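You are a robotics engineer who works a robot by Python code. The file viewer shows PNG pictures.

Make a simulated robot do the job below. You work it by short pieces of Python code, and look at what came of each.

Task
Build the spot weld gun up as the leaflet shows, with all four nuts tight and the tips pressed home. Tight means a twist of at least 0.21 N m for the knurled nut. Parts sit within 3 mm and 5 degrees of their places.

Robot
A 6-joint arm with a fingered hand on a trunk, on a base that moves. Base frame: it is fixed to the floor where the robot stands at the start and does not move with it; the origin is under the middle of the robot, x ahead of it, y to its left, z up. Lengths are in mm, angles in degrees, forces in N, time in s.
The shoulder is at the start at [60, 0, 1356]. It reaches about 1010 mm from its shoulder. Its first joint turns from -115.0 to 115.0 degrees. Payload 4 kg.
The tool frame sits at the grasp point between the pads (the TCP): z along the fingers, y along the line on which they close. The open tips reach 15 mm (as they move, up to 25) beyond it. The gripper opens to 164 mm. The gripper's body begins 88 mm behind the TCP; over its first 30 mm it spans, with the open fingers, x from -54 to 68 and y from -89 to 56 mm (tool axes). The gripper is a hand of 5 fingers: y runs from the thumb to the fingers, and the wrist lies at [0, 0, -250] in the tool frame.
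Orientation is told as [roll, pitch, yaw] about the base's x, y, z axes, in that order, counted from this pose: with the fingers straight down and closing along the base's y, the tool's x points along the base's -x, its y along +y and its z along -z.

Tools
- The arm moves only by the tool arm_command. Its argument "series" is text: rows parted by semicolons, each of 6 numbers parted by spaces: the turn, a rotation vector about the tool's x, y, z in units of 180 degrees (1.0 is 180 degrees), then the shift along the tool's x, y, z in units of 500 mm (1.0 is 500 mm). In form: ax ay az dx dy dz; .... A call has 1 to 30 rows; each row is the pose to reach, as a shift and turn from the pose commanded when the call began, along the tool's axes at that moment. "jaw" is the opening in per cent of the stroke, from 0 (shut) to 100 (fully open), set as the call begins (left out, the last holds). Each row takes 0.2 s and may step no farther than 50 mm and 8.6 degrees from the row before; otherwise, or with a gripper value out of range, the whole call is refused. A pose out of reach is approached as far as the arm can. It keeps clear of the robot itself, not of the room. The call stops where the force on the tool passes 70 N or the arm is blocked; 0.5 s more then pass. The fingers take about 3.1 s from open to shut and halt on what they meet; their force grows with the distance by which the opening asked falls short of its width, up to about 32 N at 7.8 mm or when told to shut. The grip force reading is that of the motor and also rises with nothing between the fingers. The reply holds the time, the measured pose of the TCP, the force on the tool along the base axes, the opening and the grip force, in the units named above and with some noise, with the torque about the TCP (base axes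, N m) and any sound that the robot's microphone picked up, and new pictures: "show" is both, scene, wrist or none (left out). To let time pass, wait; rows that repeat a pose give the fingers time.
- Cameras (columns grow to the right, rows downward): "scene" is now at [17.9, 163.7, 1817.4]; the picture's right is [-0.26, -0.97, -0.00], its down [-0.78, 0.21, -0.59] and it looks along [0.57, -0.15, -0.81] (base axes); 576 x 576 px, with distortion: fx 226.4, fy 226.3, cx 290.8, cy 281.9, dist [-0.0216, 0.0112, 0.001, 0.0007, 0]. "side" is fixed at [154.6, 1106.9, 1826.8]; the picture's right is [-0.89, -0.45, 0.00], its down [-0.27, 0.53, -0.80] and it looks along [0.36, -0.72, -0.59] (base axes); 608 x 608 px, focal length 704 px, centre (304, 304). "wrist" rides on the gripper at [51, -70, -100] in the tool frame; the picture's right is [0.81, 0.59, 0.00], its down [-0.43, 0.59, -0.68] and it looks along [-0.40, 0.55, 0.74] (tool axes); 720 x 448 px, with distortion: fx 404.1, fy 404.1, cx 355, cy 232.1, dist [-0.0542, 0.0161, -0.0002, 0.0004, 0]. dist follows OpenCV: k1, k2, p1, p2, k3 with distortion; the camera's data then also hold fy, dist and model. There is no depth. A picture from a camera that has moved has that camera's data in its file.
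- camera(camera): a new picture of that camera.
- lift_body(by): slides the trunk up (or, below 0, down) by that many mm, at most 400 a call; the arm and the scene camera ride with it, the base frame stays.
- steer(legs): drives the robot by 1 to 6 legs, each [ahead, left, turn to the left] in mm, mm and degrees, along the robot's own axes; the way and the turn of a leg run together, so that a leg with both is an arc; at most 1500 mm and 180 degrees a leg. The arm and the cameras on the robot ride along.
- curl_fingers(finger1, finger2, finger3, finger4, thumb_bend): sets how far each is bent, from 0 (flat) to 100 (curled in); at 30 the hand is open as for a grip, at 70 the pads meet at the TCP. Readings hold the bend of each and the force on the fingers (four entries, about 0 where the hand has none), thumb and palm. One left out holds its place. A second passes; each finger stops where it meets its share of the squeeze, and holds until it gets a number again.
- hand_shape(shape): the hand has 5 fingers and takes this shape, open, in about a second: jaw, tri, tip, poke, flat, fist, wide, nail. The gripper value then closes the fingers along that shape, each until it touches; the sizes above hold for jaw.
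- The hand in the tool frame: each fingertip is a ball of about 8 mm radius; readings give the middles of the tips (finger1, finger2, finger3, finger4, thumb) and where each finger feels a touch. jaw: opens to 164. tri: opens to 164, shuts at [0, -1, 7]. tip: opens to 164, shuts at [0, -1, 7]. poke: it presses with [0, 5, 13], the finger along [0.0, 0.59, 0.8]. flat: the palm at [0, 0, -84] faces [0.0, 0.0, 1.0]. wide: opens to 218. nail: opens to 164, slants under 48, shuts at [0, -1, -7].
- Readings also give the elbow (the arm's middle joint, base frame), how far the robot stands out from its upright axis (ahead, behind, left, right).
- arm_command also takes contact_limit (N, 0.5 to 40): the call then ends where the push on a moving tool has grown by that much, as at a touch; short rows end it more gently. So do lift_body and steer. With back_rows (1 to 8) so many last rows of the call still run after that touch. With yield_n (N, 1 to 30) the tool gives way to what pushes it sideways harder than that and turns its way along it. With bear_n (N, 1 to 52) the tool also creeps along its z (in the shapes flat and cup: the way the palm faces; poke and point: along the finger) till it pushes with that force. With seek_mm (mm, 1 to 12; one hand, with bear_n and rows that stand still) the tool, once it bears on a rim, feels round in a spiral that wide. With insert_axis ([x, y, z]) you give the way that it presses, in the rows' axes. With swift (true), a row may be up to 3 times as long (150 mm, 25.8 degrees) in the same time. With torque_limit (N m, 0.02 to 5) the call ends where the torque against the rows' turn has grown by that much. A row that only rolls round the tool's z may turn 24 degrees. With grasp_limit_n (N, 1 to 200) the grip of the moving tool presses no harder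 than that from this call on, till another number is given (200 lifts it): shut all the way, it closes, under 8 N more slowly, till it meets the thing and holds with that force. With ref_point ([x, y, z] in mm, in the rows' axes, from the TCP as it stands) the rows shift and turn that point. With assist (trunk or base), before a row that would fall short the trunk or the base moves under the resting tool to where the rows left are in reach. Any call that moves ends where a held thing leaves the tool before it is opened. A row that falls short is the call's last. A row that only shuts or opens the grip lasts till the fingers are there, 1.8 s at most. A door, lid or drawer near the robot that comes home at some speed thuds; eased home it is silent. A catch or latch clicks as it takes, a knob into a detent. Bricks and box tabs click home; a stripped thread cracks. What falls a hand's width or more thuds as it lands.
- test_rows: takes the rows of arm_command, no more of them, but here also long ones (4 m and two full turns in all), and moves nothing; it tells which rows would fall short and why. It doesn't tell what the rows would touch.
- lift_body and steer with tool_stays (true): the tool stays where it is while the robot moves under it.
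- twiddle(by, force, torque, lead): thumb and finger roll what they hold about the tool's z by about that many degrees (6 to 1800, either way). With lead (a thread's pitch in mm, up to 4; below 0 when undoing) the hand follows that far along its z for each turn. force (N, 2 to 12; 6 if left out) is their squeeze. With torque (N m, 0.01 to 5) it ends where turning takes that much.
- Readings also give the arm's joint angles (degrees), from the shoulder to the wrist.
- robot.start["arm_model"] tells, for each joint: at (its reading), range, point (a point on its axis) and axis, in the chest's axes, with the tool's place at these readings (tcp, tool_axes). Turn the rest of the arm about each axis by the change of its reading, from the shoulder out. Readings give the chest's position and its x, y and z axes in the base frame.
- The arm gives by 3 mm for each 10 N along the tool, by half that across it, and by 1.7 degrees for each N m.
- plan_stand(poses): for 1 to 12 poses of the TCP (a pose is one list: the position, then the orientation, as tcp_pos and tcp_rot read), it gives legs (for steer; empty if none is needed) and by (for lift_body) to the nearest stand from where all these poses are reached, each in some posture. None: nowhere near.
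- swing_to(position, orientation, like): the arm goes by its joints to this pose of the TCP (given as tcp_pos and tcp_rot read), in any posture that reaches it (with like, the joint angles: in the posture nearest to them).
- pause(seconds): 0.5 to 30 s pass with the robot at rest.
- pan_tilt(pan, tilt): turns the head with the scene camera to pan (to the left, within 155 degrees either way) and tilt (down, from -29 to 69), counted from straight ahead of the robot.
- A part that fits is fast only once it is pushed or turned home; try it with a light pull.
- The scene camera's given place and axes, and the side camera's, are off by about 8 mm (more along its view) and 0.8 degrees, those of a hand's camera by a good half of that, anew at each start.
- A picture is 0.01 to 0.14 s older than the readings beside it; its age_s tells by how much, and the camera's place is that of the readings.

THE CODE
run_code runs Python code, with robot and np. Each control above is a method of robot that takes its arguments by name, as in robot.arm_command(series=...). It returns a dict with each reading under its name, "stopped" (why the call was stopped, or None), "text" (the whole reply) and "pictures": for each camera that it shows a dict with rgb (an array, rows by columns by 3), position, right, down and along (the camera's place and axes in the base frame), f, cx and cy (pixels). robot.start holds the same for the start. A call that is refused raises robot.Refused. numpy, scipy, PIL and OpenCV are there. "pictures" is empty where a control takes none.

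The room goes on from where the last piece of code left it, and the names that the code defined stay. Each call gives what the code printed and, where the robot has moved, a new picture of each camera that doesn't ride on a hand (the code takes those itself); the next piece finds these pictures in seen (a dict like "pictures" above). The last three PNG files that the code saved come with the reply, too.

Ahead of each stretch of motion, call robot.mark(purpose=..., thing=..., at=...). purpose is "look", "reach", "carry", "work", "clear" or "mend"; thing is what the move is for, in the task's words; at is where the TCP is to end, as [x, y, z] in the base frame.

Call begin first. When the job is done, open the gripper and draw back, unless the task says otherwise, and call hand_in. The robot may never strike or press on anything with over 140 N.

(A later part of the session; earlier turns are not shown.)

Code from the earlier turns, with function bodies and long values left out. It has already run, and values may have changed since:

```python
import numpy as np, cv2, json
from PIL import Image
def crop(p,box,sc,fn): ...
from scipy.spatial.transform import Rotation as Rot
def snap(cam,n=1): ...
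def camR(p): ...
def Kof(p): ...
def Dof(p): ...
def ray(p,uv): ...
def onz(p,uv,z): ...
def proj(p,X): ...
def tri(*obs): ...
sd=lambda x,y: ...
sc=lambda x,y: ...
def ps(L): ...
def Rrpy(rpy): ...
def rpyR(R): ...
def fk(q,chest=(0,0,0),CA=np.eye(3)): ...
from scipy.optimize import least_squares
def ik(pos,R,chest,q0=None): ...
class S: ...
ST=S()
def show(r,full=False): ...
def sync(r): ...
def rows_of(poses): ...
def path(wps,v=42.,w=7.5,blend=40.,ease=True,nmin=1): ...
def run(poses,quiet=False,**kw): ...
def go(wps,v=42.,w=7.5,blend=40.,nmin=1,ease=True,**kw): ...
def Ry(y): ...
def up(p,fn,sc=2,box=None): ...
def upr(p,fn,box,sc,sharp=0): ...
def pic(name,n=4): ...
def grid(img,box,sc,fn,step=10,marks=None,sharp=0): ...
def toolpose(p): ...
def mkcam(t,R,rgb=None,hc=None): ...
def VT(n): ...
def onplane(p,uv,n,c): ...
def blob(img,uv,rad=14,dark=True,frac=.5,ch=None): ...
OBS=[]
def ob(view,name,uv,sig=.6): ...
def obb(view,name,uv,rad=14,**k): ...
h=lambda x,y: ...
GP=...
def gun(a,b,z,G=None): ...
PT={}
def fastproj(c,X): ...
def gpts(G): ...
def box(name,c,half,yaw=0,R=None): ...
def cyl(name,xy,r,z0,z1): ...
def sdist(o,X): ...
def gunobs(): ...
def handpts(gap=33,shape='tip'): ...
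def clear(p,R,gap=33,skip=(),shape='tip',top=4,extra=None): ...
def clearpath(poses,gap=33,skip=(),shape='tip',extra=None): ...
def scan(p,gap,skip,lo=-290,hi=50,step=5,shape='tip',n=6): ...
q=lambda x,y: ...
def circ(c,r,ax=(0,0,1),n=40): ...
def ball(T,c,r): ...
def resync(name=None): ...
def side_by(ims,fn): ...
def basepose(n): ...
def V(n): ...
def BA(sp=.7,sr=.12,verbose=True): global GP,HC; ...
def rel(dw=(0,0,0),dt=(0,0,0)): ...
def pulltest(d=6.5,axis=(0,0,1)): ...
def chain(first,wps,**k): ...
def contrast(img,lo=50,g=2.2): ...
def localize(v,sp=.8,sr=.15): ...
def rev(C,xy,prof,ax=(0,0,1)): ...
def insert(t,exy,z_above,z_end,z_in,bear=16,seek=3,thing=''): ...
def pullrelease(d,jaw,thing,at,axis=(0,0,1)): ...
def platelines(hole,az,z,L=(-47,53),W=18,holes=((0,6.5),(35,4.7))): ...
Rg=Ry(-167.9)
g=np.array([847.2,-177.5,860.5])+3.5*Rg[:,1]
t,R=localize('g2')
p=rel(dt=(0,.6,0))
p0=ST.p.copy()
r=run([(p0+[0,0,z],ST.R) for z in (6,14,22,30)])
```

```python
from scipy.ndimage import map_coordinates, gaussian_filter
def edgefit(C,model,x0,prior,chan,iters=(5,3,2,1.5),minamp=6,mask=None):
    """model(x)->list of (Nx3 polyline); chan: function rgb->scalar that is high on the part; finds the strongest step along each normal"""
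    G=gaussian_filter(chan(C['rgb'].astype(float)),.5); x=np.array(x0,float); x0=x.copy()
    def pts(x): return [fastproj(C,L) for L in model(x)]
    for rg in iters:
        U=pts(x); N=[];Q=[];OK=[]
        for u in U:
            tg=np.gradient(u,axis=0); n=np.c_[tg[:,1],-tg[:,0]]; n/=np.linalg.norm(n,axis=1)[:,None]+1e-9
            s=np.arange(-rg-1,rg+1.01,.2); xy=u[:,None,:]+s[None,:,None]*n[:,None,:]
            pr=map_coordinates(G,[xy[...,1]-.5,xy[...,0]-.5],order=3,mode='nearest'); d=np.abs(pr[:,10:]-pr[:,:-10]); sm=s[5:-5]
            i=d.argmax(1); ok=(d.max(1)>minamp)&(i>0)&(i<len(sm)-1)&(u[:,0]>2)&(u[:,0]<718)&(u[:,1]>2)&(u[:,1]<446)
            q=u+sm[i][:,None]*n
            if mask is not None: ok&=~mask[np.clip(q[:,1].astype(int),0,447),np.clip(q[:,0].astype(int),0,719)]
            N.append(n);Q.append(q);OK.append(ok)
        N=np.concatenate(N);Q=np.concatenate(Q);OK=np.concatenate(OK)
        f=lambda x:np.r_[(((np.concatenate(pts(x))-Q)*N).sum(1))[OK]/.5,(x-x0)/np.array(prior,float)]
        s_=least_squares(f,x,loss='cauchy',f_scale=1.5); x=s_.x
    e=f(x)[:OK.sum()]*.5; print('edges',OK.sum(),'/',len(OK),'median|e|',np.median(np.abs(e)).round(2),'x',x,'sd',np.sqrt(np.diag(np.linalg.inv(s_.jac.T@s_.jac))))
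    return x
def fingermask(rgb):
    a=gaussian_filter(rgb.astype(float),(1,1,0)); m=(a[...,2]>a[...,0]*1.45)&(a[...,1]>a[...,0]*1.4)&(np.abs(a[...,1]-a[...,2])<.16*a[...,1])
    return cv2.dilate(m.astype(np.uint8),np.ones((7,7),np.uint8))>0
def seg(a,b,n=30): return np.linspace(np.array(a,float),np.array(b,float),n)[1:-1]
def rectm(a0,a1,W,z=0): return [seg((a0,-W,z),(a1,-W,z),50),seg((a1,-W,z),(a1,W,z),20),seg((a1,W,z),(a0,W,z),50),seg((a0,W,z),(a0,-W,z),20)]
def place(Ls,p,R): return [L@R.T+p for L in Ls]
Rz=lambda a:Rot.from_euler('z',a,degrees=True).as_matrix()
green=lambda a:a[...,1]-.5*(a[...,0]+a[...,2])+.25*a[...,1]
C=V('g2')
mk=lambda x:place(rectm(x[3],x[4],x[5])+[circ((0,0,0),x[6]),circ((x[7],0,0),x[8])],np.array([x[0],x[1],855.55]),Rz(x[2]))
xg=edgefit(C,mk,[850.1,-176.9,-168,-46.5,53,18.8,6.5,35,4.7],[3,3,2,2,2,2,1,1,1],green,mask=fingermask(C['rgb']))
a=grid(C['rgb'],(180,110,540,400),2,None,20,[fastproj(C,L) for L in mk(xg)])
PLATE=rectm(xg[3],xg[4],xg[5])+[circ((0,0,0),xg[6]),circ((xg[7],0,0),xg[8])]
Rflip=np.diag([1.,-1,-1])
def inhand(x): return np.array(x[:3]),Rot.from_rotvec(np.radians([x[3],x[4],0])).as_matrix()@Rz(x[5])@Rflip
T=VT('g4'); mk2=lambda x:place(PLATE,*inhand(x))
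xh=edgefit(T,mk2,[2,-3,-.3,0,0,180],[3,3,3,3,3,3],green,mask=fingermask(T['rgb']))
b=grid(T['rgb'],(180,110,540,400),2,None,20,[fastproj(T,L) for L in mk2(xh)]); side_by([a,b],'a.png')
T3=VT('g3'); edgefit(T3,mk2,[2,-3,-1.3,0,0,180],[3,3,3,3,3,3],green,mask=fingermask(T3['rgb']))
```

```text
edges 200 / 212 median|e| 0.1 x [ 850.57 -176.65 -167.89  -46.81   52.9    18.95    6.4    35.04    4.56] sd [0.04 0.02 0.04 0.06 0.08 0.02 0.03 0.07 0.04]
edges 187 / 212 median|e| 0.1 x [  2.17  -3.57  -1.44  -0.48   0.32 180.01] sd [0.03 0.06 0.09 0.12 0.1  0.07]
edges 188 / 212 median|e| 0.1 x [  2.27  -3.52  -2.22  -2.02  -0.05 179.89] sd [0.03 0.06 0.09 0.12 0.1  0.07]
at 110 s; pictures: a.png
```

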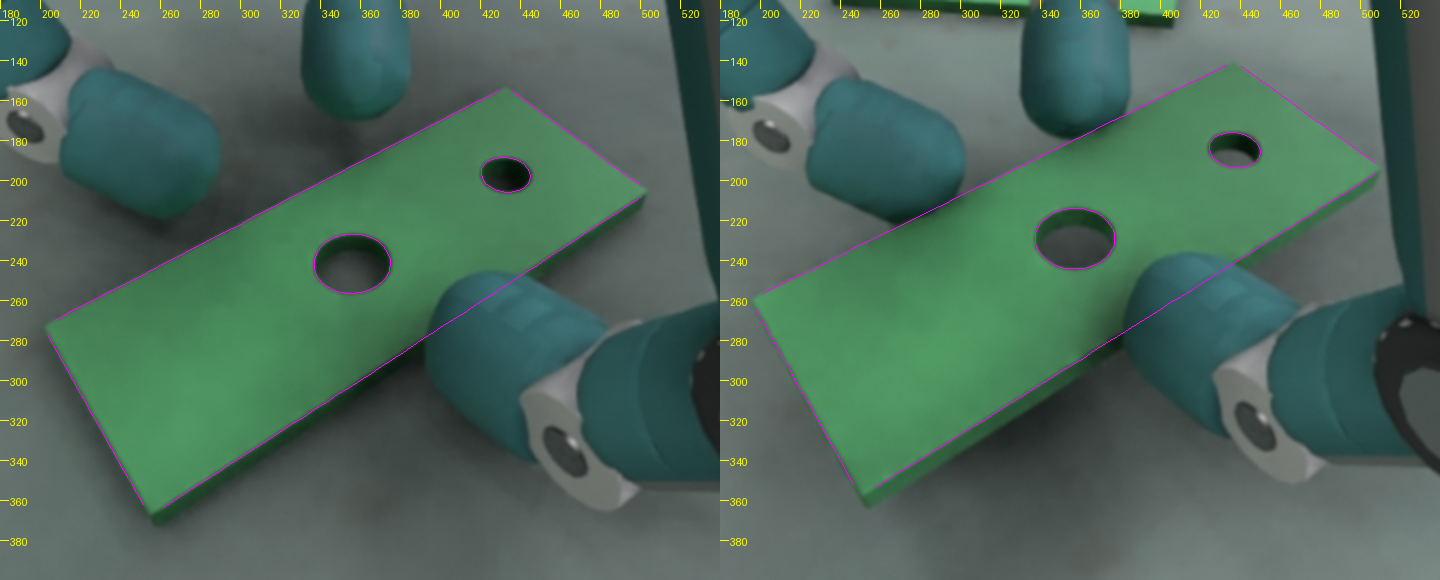

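```python
def target(xh,side,z):
    "TCP pose that puts the big hole on the dowel and the small one on the stud, the part's top at height z"
    ph,Rh=inhand(xh); az=GP['yaw']+90*side
    Rw=Rz(az)@Rh.T; pw=gun(side*114.7,0,0); pw[2]=z
    return pw-Rw@ph,Rw
def heldpts(xh,a0,a1,W):
    ph,Rh=inhand(xh); P=np.array([[a,b,-2] for a in np.linspace(a0,a1,12) for b in(-W,0,W)])@Rh.T+ph
    return np.c_[P,np.full(len(P),2.)]
xh0=xh.copy(); xh0[3:5]=0
pT,RT=target(xh0,-1,967.5+4+9); print(pT,rpyR(RT))
ST.p=np.array([849.,-180.5,882.5])
poses=path([(np.array([840,-172,975]),Ry(-160)),(pT+[45,-25,35],Ry(-102)),(pT+[0,0,22],RT),(pT,RT)],v=26,w=5,blend=50)
print(len(poses),clearpath(poses,38,extra=heldpts(xh,-47,53,19)))
r=run(poses); pic('g5')
C=V('g5'); T=VT('g5')
xh=edgefit(T,mk2,xh,[3,3,3,3,3,3],green,mask=fingermask(T['rgb']))
def gunlines(G=None):
    L=[]
    for s in(1,-1):
        L+=[circ(gun(s*149.6,0,44),3.5),circ(gun(s*149.6,0,0),4),circ(gun(s*114.7,0,26),4),circ(gun(s*114.7,0,0),6),circ(gun(s*84.7,-47.1,0),9),circ(gun(s*84.7,-47.1,14),9),circ(gun(s*84.7,-47.1,28),4),circ(gun(s*28,0,22),3.5)]
    L.append(np.concatenate([np.linspace(PT[a],PT[b],30) for a,b in[('topBL','topBR'),('topBR','topFR'),('topFR','topFL'),('topFL','topBL')]]))
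    return L
def vis(C,Ls):
    out=[]
    for L in Ls:
        Y=(L-C['position'])@np.array([C['right'],C['down'],C['along']]).T; ok=(Y[:,2]>20)&(np.hypot(Y[:,0],Y[:,1])<1.25*Y[:,2])
        idx=np.flatnonzero(ok)
        for run_ in np.split(idx,np.flatnonzero(np.diff(idx)>1)+1):
            if len(run_)>1: out.append(fastproj(C,L[run_]))
    return out
grid(C['rgb'],(0,0,720,448),2,'a.png',50,vis(C,gunlines()))
```

```text
[611.58 -57.58 979.06] [  0.     0.   -93.35]
19 [(7.9, 'studR', 'held', 18), (18.6, 'table', 'f2', 0), (19.3, 'dowR', 'th', 18), (31.0, 'fitRg2', 'th', 18), (37.8, 'fitRg', 'th', 18)]
t 114.5 pos [613.1, -56.8, 976.9] rot [0.2, -0.1, -93.3] F [-0.6, -0.5, 0.2] T [-0.02, -0.02, -0.03] gap 37.0 gf 5.3 ff [0.0, 3.0, 3.0, 0.1, 6.2, 0.1] | stopped: None
    {'touch': [None, [17.4, 14.7, 0.6], [-17.5, 14.9, 1.2], None, [0.4, -22.9, -0.5]], "joints allow a turn about the tool's z of": [170.0, -160.0]}
edges 183 / 212 median|e| 0.13 x [  2.2   -3.51  -1.2   -0.67   0.2  180.06] sd [0.04 0.07 0.11 0.14 0.11 0.08]
at 114 s; pictures: scene, side, a.png
```

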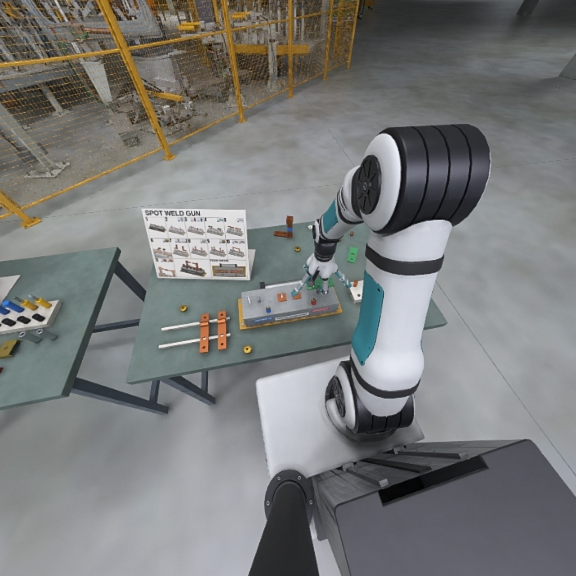

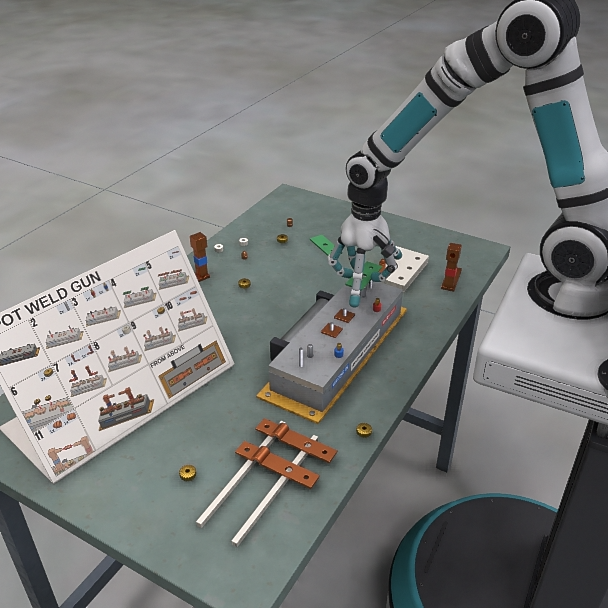

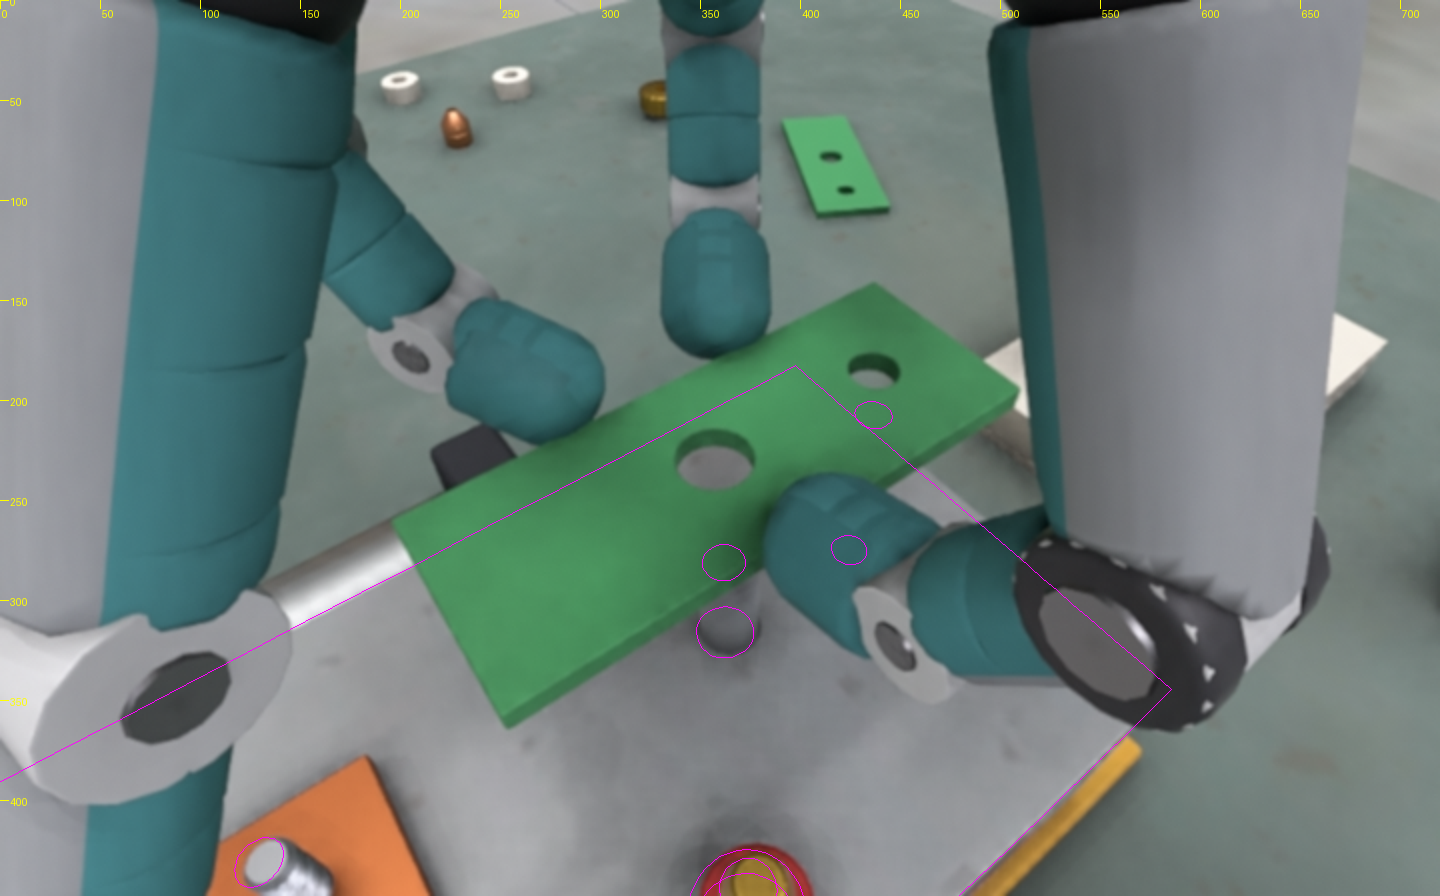

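```python
def zooms(C,uvs,fn,rad=24,sc=6,marks=None,lo=30,g=1.6,cols=5):
    ims=[]
    for u in uvs:
        x0,y0=int(u[0]-rad),int(u[1]-rad); ims.append(grid(contrast(C['rgb'],lo,g),(x0,y0,x0+2*rad,y0+2*rad),sc,None,10,marks))
    w=ims[0].width;o=Image.new('RGB',(w*min(cols,len(ims)),w*((len(ims)-1)//cols+1)))
    for i,im in enumerate(ims): o.paste(im,(w*(i%cols),w*(i//cols)))
    o.save(fn); print('origins',[(int(u[0]-rad),int(u[1]-rad)) for u in uvs],'tile',w)
zooms(C,[(364,316),(134,424),(184,382),(380,424),(565,375),(420,88)],'a.png',24,9,cols=3)
```

```text
origins [(340, 292), (110, 400), (160, 358), (356, 400), (541, 351), (396, 64)] tile 432
at 114 s; pictures: a.png
```

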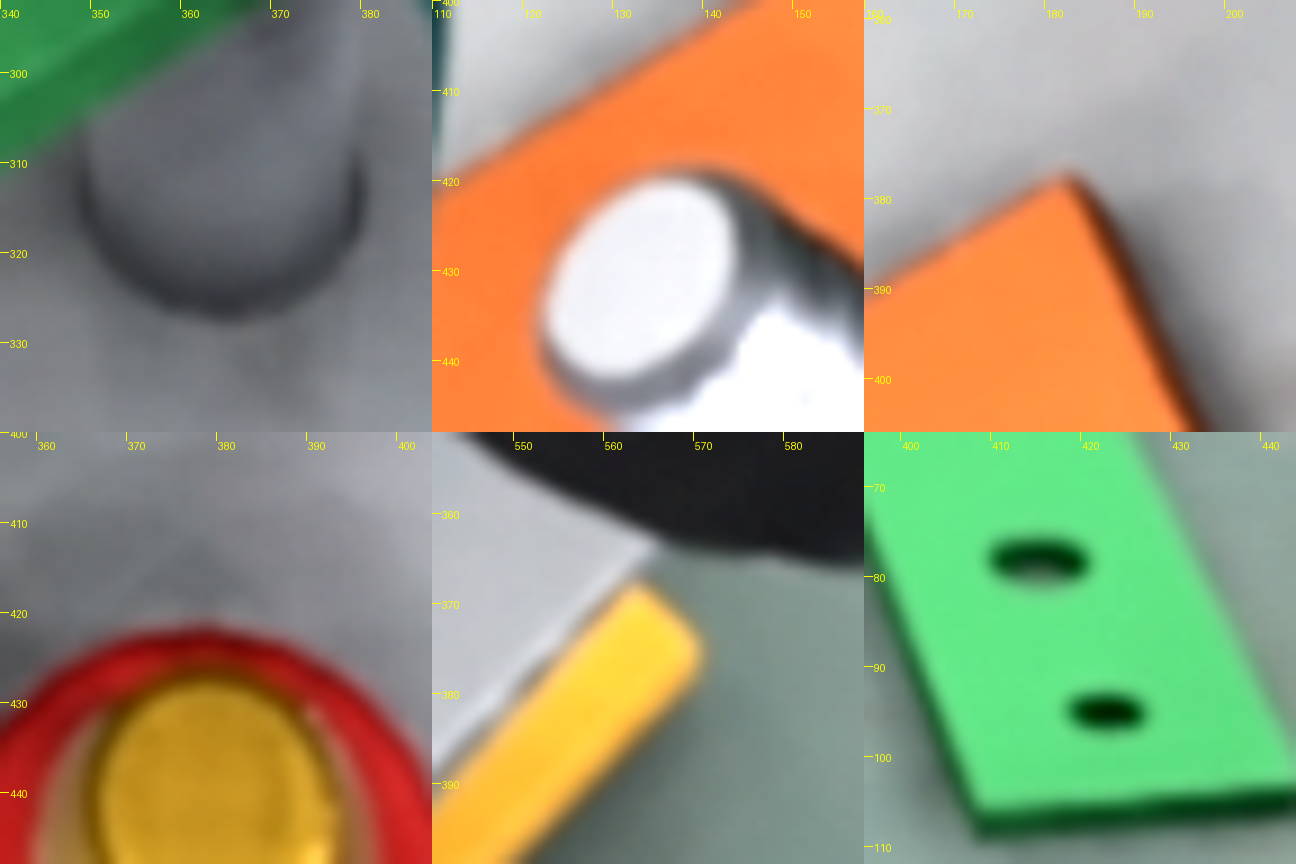

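```python
ob('g5','holeR',(364.5,314.0),.4); ob('g5','studiR',(133.1,430.6),.5); ob('g5','padRBR',(182.5,377.3),.9); ob('g5','g2big',(415.5,78.6),.4); ob('g5','g2small',(423,95),.4); ob('g5','plFR',(571.3,375),1.); ob('g5','bush2',h(511,75),.7); ob('g5','bush1',h(400,80),.7)
BA(verbose=False)
t,R=localize('g5')
def report(t,R,xh,side,holes=((0,114.7,'dowel'),(35,149.7,'stud'))):
    ph,Rh=inhand(xh); out=[]
    for a,ga,n in holes:
        w=t+R@(ph+Rh@np.array([a,0,0])); g=gun(side*ga,0,0); print(n,'hole at',w,'move by',(g-w)[:2]); out.append((g-w)[:2])
    Rw=R@Rh; dy=(GP['yaw']+90*side-np.degrees(np.arctan2(Rw[1,0],Rw[0,0]))+180)%360-180; print('turn by',round(dy,2),'tilt',np.degrees(Rw[:2,2]))
    return out,dy
o,dy=report(t,R,xh,-1); print(PT['studR'],PT['holeR'])
```

```text
cost 74.8 n 220 HC [-0.38 -3.4  -0.08 -0.22  0.21  0.41] +- [0.5  0.5  3.95 0.08 0.06 0.07]
{'x': 614.98, 'y': 58.95, 'z': 923.79, 'yaw': -3.38, 'hole': 114.72, 'fit': 84.78, 'fitb': 47.17, 'stud': 149.45, 'studz': 43.99, 'si': 28.02, 'siz': 22.09, 'L': 179.15, 'W': 59.85, 'bL': 192.37, 'bW': 50.15, 'bz': -62.51, 'pL': 204.22, 'pW': 69.5, 'pz': -67.03, 'pad': 15.54, 'padz': 4.44, 'boff': -4.68, 'padb': 16.99, 'poff': 0.65} [0.47 0.5  3.97 0.07]
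large: {('b1', 'padLBL'): [-0.2, -2.0], ('b1', 'padLFR'): [0.2, 2.2], ('b2', 'padLFR'): [-1.8, -0.5], ('b2', 'padRFL'): [-0.5, 1.6]}
g5 corr [ 0.13  0.77 -0.48  0.1   0.21 -0.48] res {'holeR': [-0.1, -0.2], 'studiR': [-0.1, 0.1], 'padRBR': [0.0, 0.3], 'g2big': [0.2, -0.1], 'g2small': [0.1, 0.3], 'plFR': [-0.7, 0.1], 'bush2': [0.2, 0.2], 'bush1': [0.0, 0.2]}
  pose [613.01 -56.43 976.32] [ -0.02  -0.05 -93.75]
dowel hole at [609.65 -54.   977.51] move by [-1.44 -1.54]
stud hole at [607.33 -88.93 977.42] move by [-1.18 -1.56]
turn by 0.43 tilt [-0.66 -0.11]
[606.17 -90.24 967.78] [608.22 -55.57 923.79]
at 114 s; pictures: none, as the robot has not moved
```

```python
ST.p=t.copy(); ST.R=R.copy()
r=run([(rel((-1.3,-1.55,-3.6)),Rz(.35)@ST.R)]*2); pic('g6')
C=V('g6'); T=VT('g6')
xh=edgefit(T,mk2,xh,[3,3,3,3,3,3],green,mask=fingermask(T['rgb']))
def track(src,dst,names=None,rad=11,rng=14,sig=None):
    "carry the picks of one picture over to the next by matching their surroundings"
    A=V(src);B=V(dst)
    for v,n,uv,sg in list(OBS):
        if v!=src or n not in PT or (names and n not in names): continue
        pa=fastproj(A,PT[n])[0]; pb=fastproj(B,PT[n])[0]+uv-pa
        k=np.linalg.norm(PT[n]-A['position'])/np.linalg.norm(PT[n]-B['position'])
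        def patch(img,c,half,s): 
            g=(np.arange(-half*4,half*4+1))/4*s; X,Y=np.meshgrid(c[0]-.5+g,c[1]-.5+g)
            return cv2.remap(img,X.astype(np.float32),Y.astype(np.float32),cv2.INTER_CUBIC,borderMode=cv2.BORDER_REPLICATE).astype(np.float32)
        tp=patch(A['rgb'],uv,rad,1/k); sr=patch(B['rgb'],pb,rad+rng,1)
        m=cv2.matchTemplate(sr,tp,cv2.TM_CCOEFF_NORMED); _,mx,_,lc=cv2.minMaxLoc(m); q=pb+(np.array(lc)-rng*4)/4
        if mx>.9: OBS[:]=[o for o in OBS if (o[0],o[1])!=(dst,n)]; ob(dst,n,q,sg)
        else: print('lost',n,round(mx,2))
track('g5','g6',rad=14); t,R=localize('g6'); o,dy=report(t,R,xh,-1); C=V('g6')
zooms(C,[(437,188),(364,308)],'a.png',30,10,vis(C,gunlines()))
```

```text
t 115.3 pos [611.0, -59.4, 974.4] rot [0.2, -0.2, -93.3] F [-0.1, -0.2, -0.8] T [0.0, -0.01, 0.01] gap 37.0 gf 4.6 ff [0.0, 3.0, 2.9, 0.1, 6.2, 0.0] | stopped: None
    {'touch': [None, [16.9, 15.3, 0.8], [-17.1, 15.7, 1.2], None, [-0.1, -22.6, -0.7]], "joints allow a turn about the tool's z of": [170.0, -160.0]}
edges 185 / 212 median|e| 0.27 x [  2.    -3.47  -1.55  -0.73   0.26 180.1 ] sd [0.04 0.07 0.1  0.14 0.11 0.08]
g6 corr [ 0.94  0.34 -0.78  0.03 -0.07  0.02] res {'holeR': [-0.2, -0.5], 'studiR': [0.0, 0.2], 'padRBR': [0.8, 0.4], 'g2big': [0.1, -0.2], 'g2small': [0.0, 0.2], 'plFR': [-1.6, 1.3], 'bush2': [-0.0, 0.1], 'bush1': [-0.1, 0.1]}
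  pose [612.31 -58.34 973.89] [  0.32  -0.14 -93.28]
dowel hole at [608.95 -56.14 975.42] move by [-0.73  0.59]
stud hole at [606.89 -91.07 975.35] move by [-0.73  0.59]
turn by -0.0 tilt [-1.06 -0.06]
origins [(407, 158), (334, 278)] tile 600
at 115 s; pictures: scene, side, a.png
```

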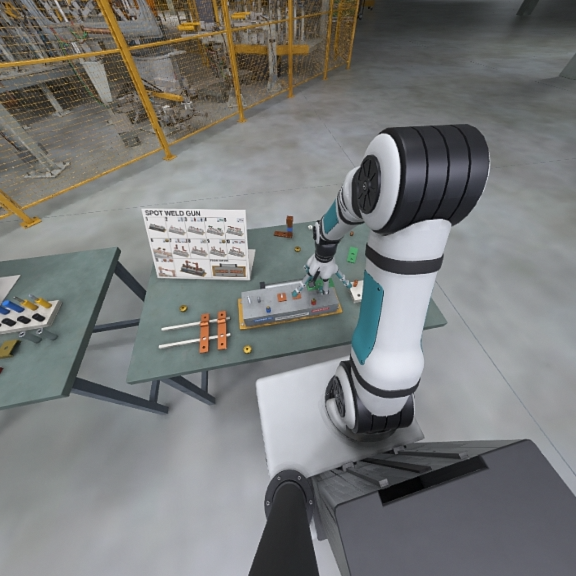

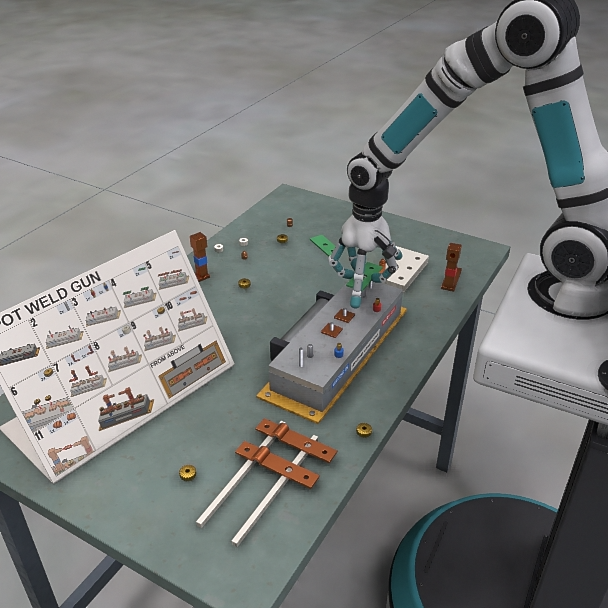

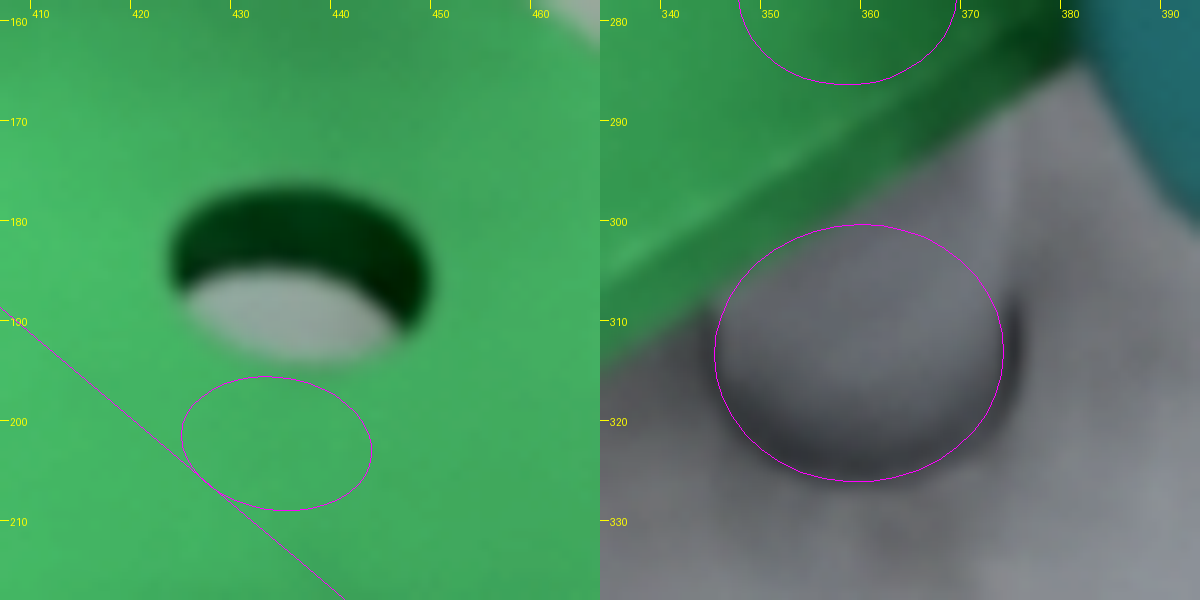

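```python
ST.p=t.copy()
b=rel((-.73,.59,0))
r=run([(b+[0,0,-z],ST.R) for z in (1.5,2.6,3.4,4.2,5,6,7.2,8.5)],contact_limit=1.5); pic('g7')
T=VT('g7'); xh=edgefit(T,mk2,xh,[3,3,3,3,3,3],green,mask=fingermask(T['rgb']))
track('g6','g7',rad=14); t,R=localize('g7'); o,dy=report(t,R,xh,-1); C=V('g7')
zooms(C,[(437,188),(364,308)],'a.png',30,10,vis(C,gunlines()))
```

```text
t 117.2 pos [610.7, -59.5, 967.8] rot [0.2, -0.2, -93.3] F [0.8, 0.4, -0.6] T [0.04, 0.02, 0.06] gap 37.0 gf 4.5 ff [0.1, 3.1, 3.2, 0.1, 5.7, 0.0] | stopped: stopped in row 7: the force on the tool changed by as much as was asked; the commanded pose now lies on the row's line, as far along as the tool got
    {'touch': [None, [17.3, 14.6, 0.9], [-16.8, 16.1, 0.9], None, [0.3, -23.1, 0.1]], "joints allow a turn about the tool's z of": [170.0, -160.0], 'stopped in row 7': "the force on the tool changed by as much as was asked; the commanded pose now lies on the row's line, as far along as the tool got"}
edges 185 / 212 median|e| 0.11 x [  2.13  -3.49  -1.61  -0.5    0.28 179.78] sd [0.04 0.07 0.1  0.14 0.11 0.07]
lost holeR 0.43
lost studiR 0.54
lost plFR 0.81
g7 corr [-0.1  -0.14  0.05 -0.01 -0.11  0.05] res {'padRBR': [0.2, 0.0], 'g2big': [0.0, -0.2], 'g2small': [-0.0, 0.2], 'bush2': [-0.2, 0.0], 'bush1': [-0.1, -0.4]}
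  pose [610.2  -58.84 967.87] [  0.29  -0.25 -93.21]
dowel hole at [606.83 -56.51 969.45] move by [1.39 0.96]
stud hole at [605.   -91.46 969.44] move by [1.15 0.98]
turn by -0.39 tilt [-0.79  0.02]
origins [(407, 158), (334, 278)] tile 600
at 117 s; pictures: scene, side, a.png
```

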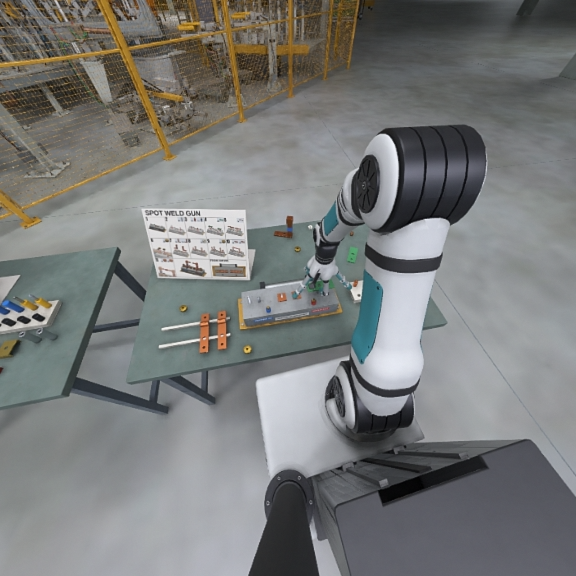

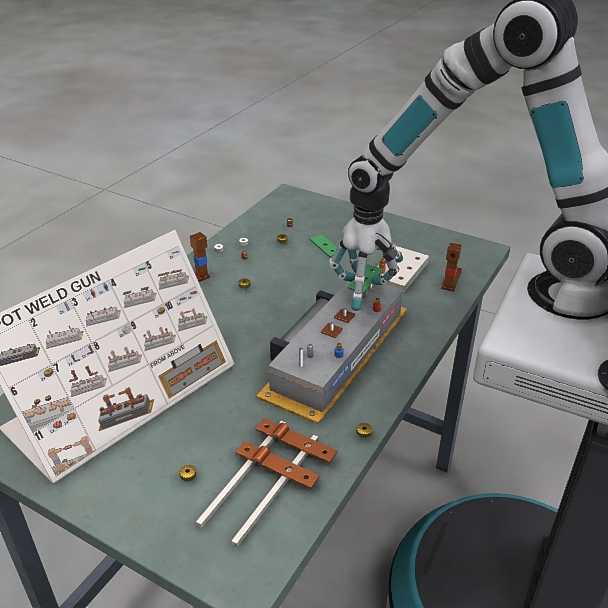

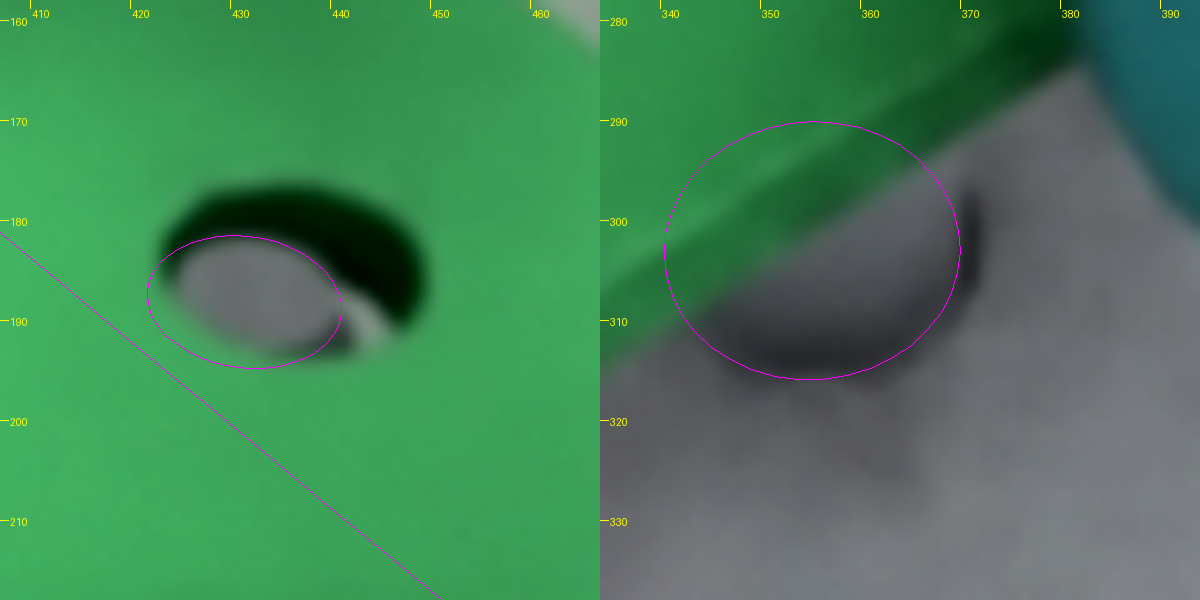

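```python
ST.p=t.copy(); ST.R=R.copy()
b=rel((1.0,.8,0)); Rn=Rz(-.3)@ST.R
r=run([(b+[0,0,-z],Rn) for z in (1,3,6,9,12)],contact_limit=2.5); pic('g8')
T=VT('g8'); xh=edgefit(T,mk2,xh,[3,3,3,3,3,3],green,mask=fingermask(T['rgb']))
track('g7','g8',rad=14); C=V('g8')
grid(C['rgb'],(0,0,720,448),2,'a.png',50,vis(C,gunlines()))
```

```text
t 118.7 pos [609.8, -59.4, 954.3] rot [0.2, -0.2, -93.3] F [-0.6, 0.4, 0.2] T [0.02, -0.01, 0.0] gap 37.0 gf 4.9 ff [0.1, 2.9, 2.9, 0.1, 6.0, 0.0] | stopped: None
    {'touch': [None, [17.6, 14.8, 1.5], [-17.6, 16.1, 0.6], None, [-0.3, -22.6, 0.5]], "joints allow a turn about the tool's z of": [170.0, -160.0]}
edges 170 / 212 median|e| 0.11 x [  2.14  -3.58  -1.7   -0.17   0.23 179.81] sd [0.03 0.06 0.09 0.13 0.1  0.07]
at 119 s; pictures: scene, side, a.png
```

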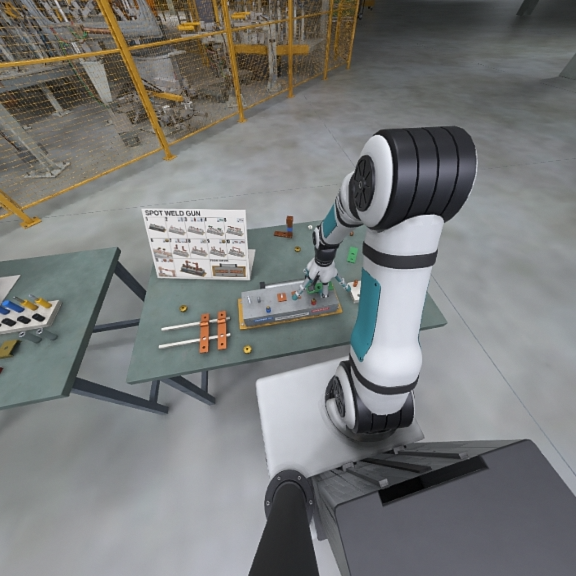

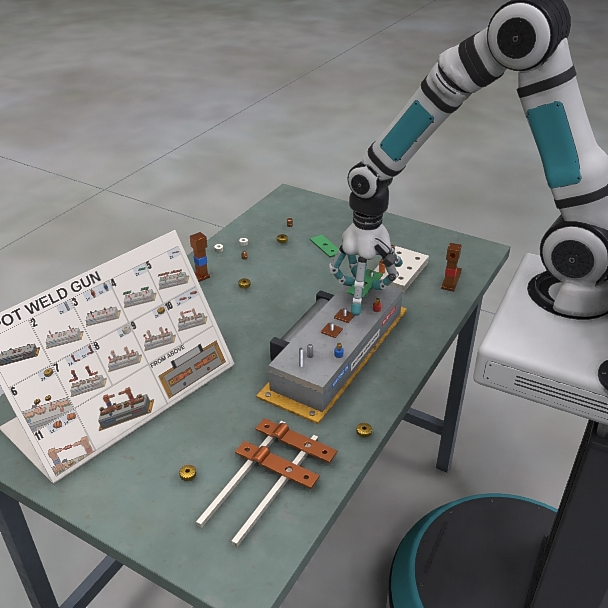

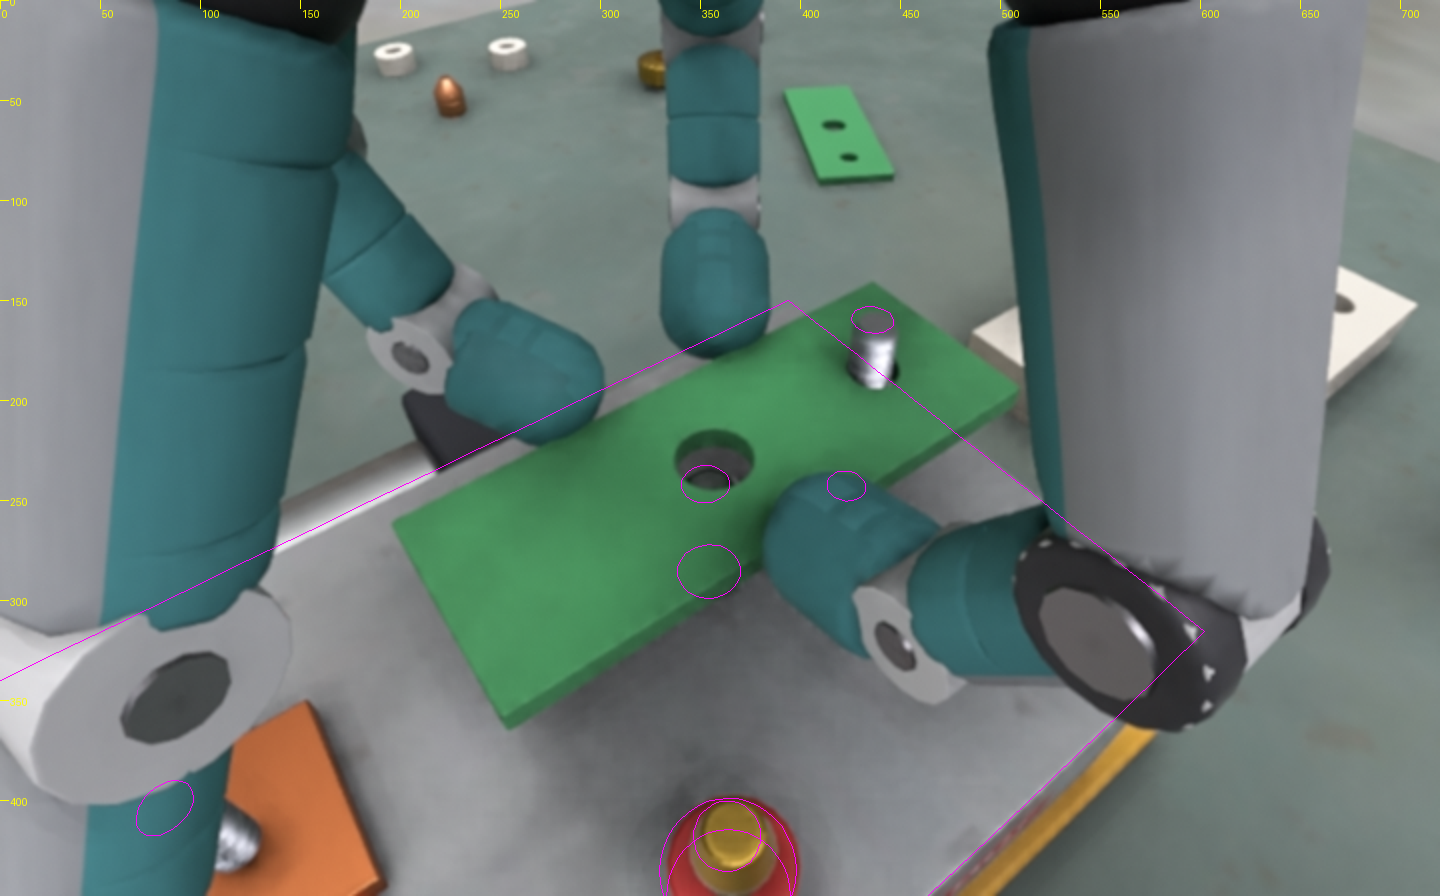

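```python
ob('g8','studR',h(874,319),.5); PT['fitRedTop']=gun(-84.78,-47.17,28); ob('g8','fitRedTop',h(733,837),.7)
t,R=localize('g8'); o,dy=report(t,R,xh,-1)
ST.p=t.copy(); ST.R=R.copy()
d=np.clip(np.mean(o,0),-1,1); b=rel((d[0],d[1],0))
r=run([(b+[0,0,-z],ST.R) for z in (1,2,3,4,5,6.5,9,12,16,20,23)],contact_limit=2.5); pic('g9'); print(r['fingertips'])
C=V('g9');grid(C['rgb'],(180,110,540,400),3,'a.png',20)
```

```text
g8 corr [ 0.27  0.48  0.19 -0.03 -0.21  0.  ] res {'padRBR': [-1.5, 0.5], 'g2big': [0.2, -0.3], 'g2small': [0.1, -0.0], 'bush2': [-0.6, 0.3], 'bush1': [-0.4, -0.0], 'studR': [0.4, 0.7], 'fitRedTop': [-0.2, -1.1]}
  pose [610.88 -58.6  954.71] [  0.43  -0.25 -93.27]
dowel hole at [607.42 -56.25 956.37] move by [0.8  0.71]
stud hole at [605.54 -91.2  956.38] move by [0.61 0.72]
turn by -0.3 tilt [-0.6   0.06]
t 121.6 pos [610.3, -57.7, 935.0] rot [0.2, -0.2, -93.3] F [-0.4, 0.2, 0.0] T [0.02, 0.01, 0.01] gap 37.5 gf 4.6 ff [0.0, 3.2, 2.8, 0.1, 6.3, 0.0] | stopped: stopped in row 11: the force on the tool changed by as much as was asked; the commanded pose now lies on the row's line, as far along as the tool got
    {'touch': [None, [16.9, 16.4, 0.6], [-17.5, 15.4, 0.3], None, [0.7, -21.7, 0.6]], "joints allow a turn about the tool's z of": [170.0, -160.0], 'stopped in row 11': "the force on the tool changed by as much as was asked; the commanded pose now lies on the row's line, as far along as the tool got"}
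[[100.7, -33.0, -0.7], [16.2, 21.8, -5.5], [-16.6, 23.3, -7.2], [-101.9, -34.4, -2.6], [0.1, -27.3, -8.2]]
at 122 s; pictures: scene, side, a.png
```

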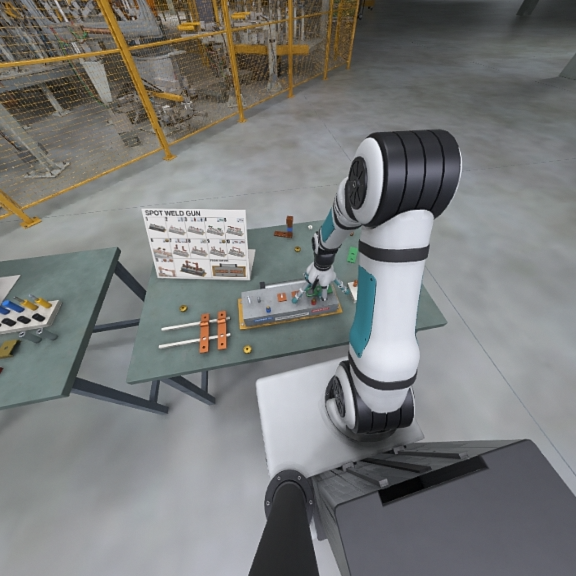

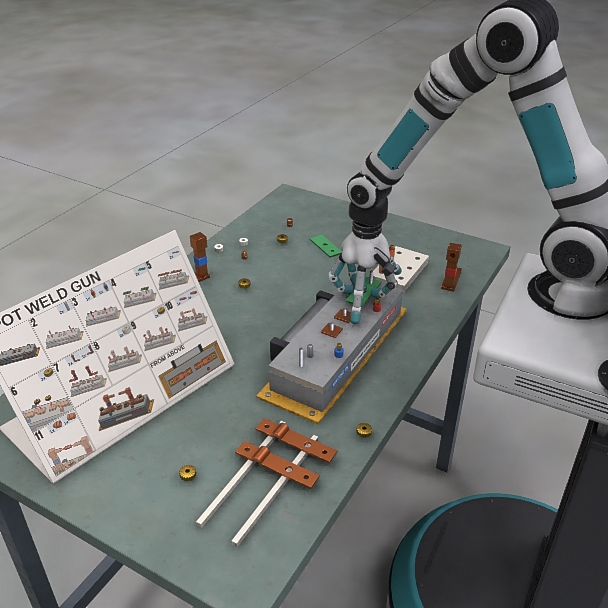

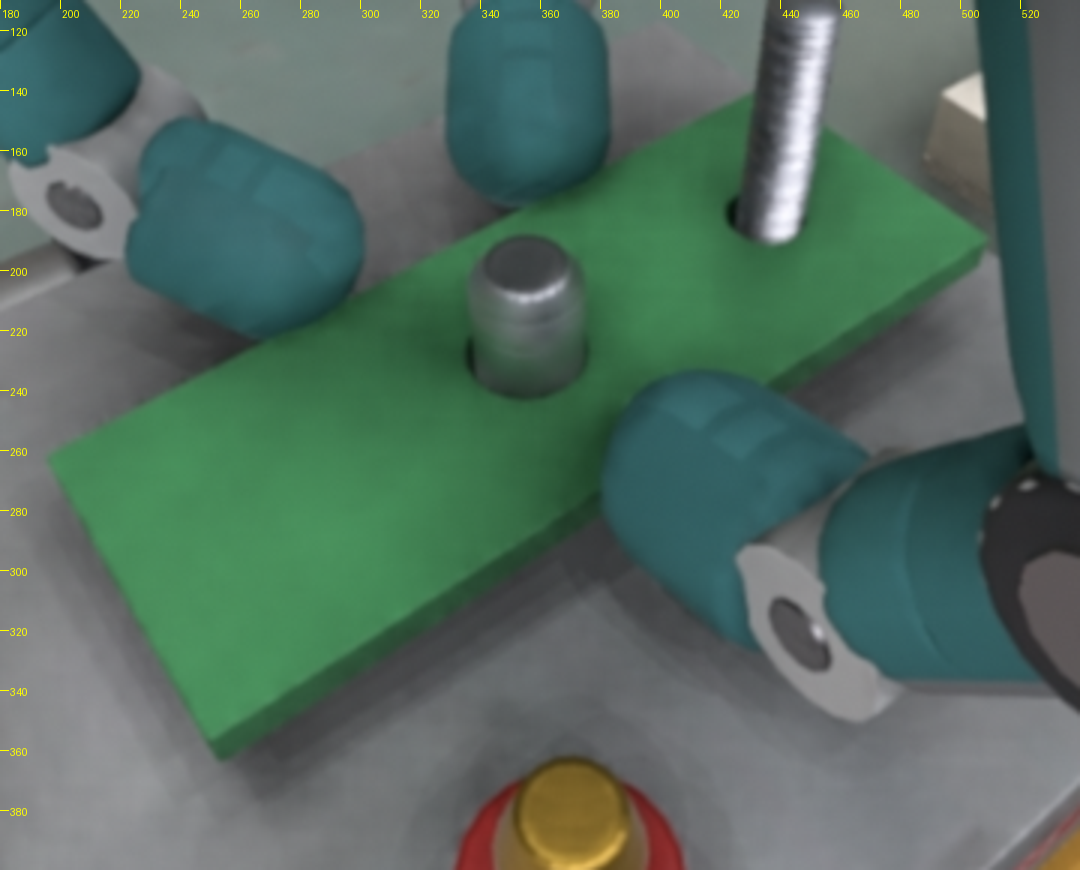

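```python
ST.R=Ry(-93.3) if False else ST.R
b=rel((0,0,0))
r=run([(b+[0,0,-z],ST.R) for z in (2,4,6,7.5,9,10)],contact_limit=5); print(r['fingertips'])
robot.mark(purpose='clear',thing='green plate',at=[611,-58,1000])
r=run([(ST.p,ST.R)],jaw=29); print(r['fingertips']); pic('g10')
C=V('g10');grid(C['rgb'],(180,90,540,400),3,'a.png',20)
T=VT('g10'); edgefit(T,mk2,[2,-3.5,0,0,0,180],[3,3,3,3,3,3],green,iters=(8,5,3,2),mask=fingermask(T['rgb']))
```

```text
t 123.2 pos [611.7, -57.9, 928.1] rot [0.1, -0.1, -93.3] F [0.7, -0.4, 0.6] T [0.16, 0.03, -0.02] gap 38.0 gf 5.1 ff [1.6, 3.4, 3.1, 0.1, 6.6, 0.0] | stopped: stopped in row 5: the force on the tool changed by as much as was asked; the commanded pose now lies on the row's line, as far along as the tool got
    {'touch': [[101.6, -33.2, 4.7], [16.9, 15.3, -0.1], [-17.6, 15.9, 0.4], None, [-0.1, -21.9, -0.2]], "joints allow a turn about the tool's z of": [170.0, -170.0], 'stopped in row 5': "the force on the tool changed by as much as was asked; the commanded pose now lies on the row's line, as far along as the tool got"}
[[102.5, -32.9, -1.4], [15.6, 22.6, -7.4], [-16.6, 23.3, -7.2], [-101.9, -34.4, -2.6], [0.1, -26.4, -6.7]]
t 124.7 pos [612.2, -57.4, 928.5] rot [0.1, 0.0, -93.3] F [0.1, 0.1, 2.6] T [0.2, 0.05, 0.0] gap 49.0 gf 0.1 ff [1.8, 0.0, 0.0, 0.1, 0.0, 0.1] | stopped: None
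    {'mean force': [-0.03, 0.11, 1.61], 'touch': [[100.0, -33.2, 6.0], None, None, None, None], "joints allow a turn about the tool's z of": [170.0, -170.0]}
[[100.0, -32.8, -0.2], [19.1, 26.0, -7.5], [-19.2, 26.1, -7.5], [-101.9, -34.4, -2.6], [-0.1, -31.5, -7.1]]
edges 160 / 212 median|e| 0.18 x [  1.52  -3.06   0.91   0.19  -0.23 180.  ] sd [0.03 0.08 0.11 0.14 0.13 0.09]
at 125 s; pictures: scene, side, a.png
```

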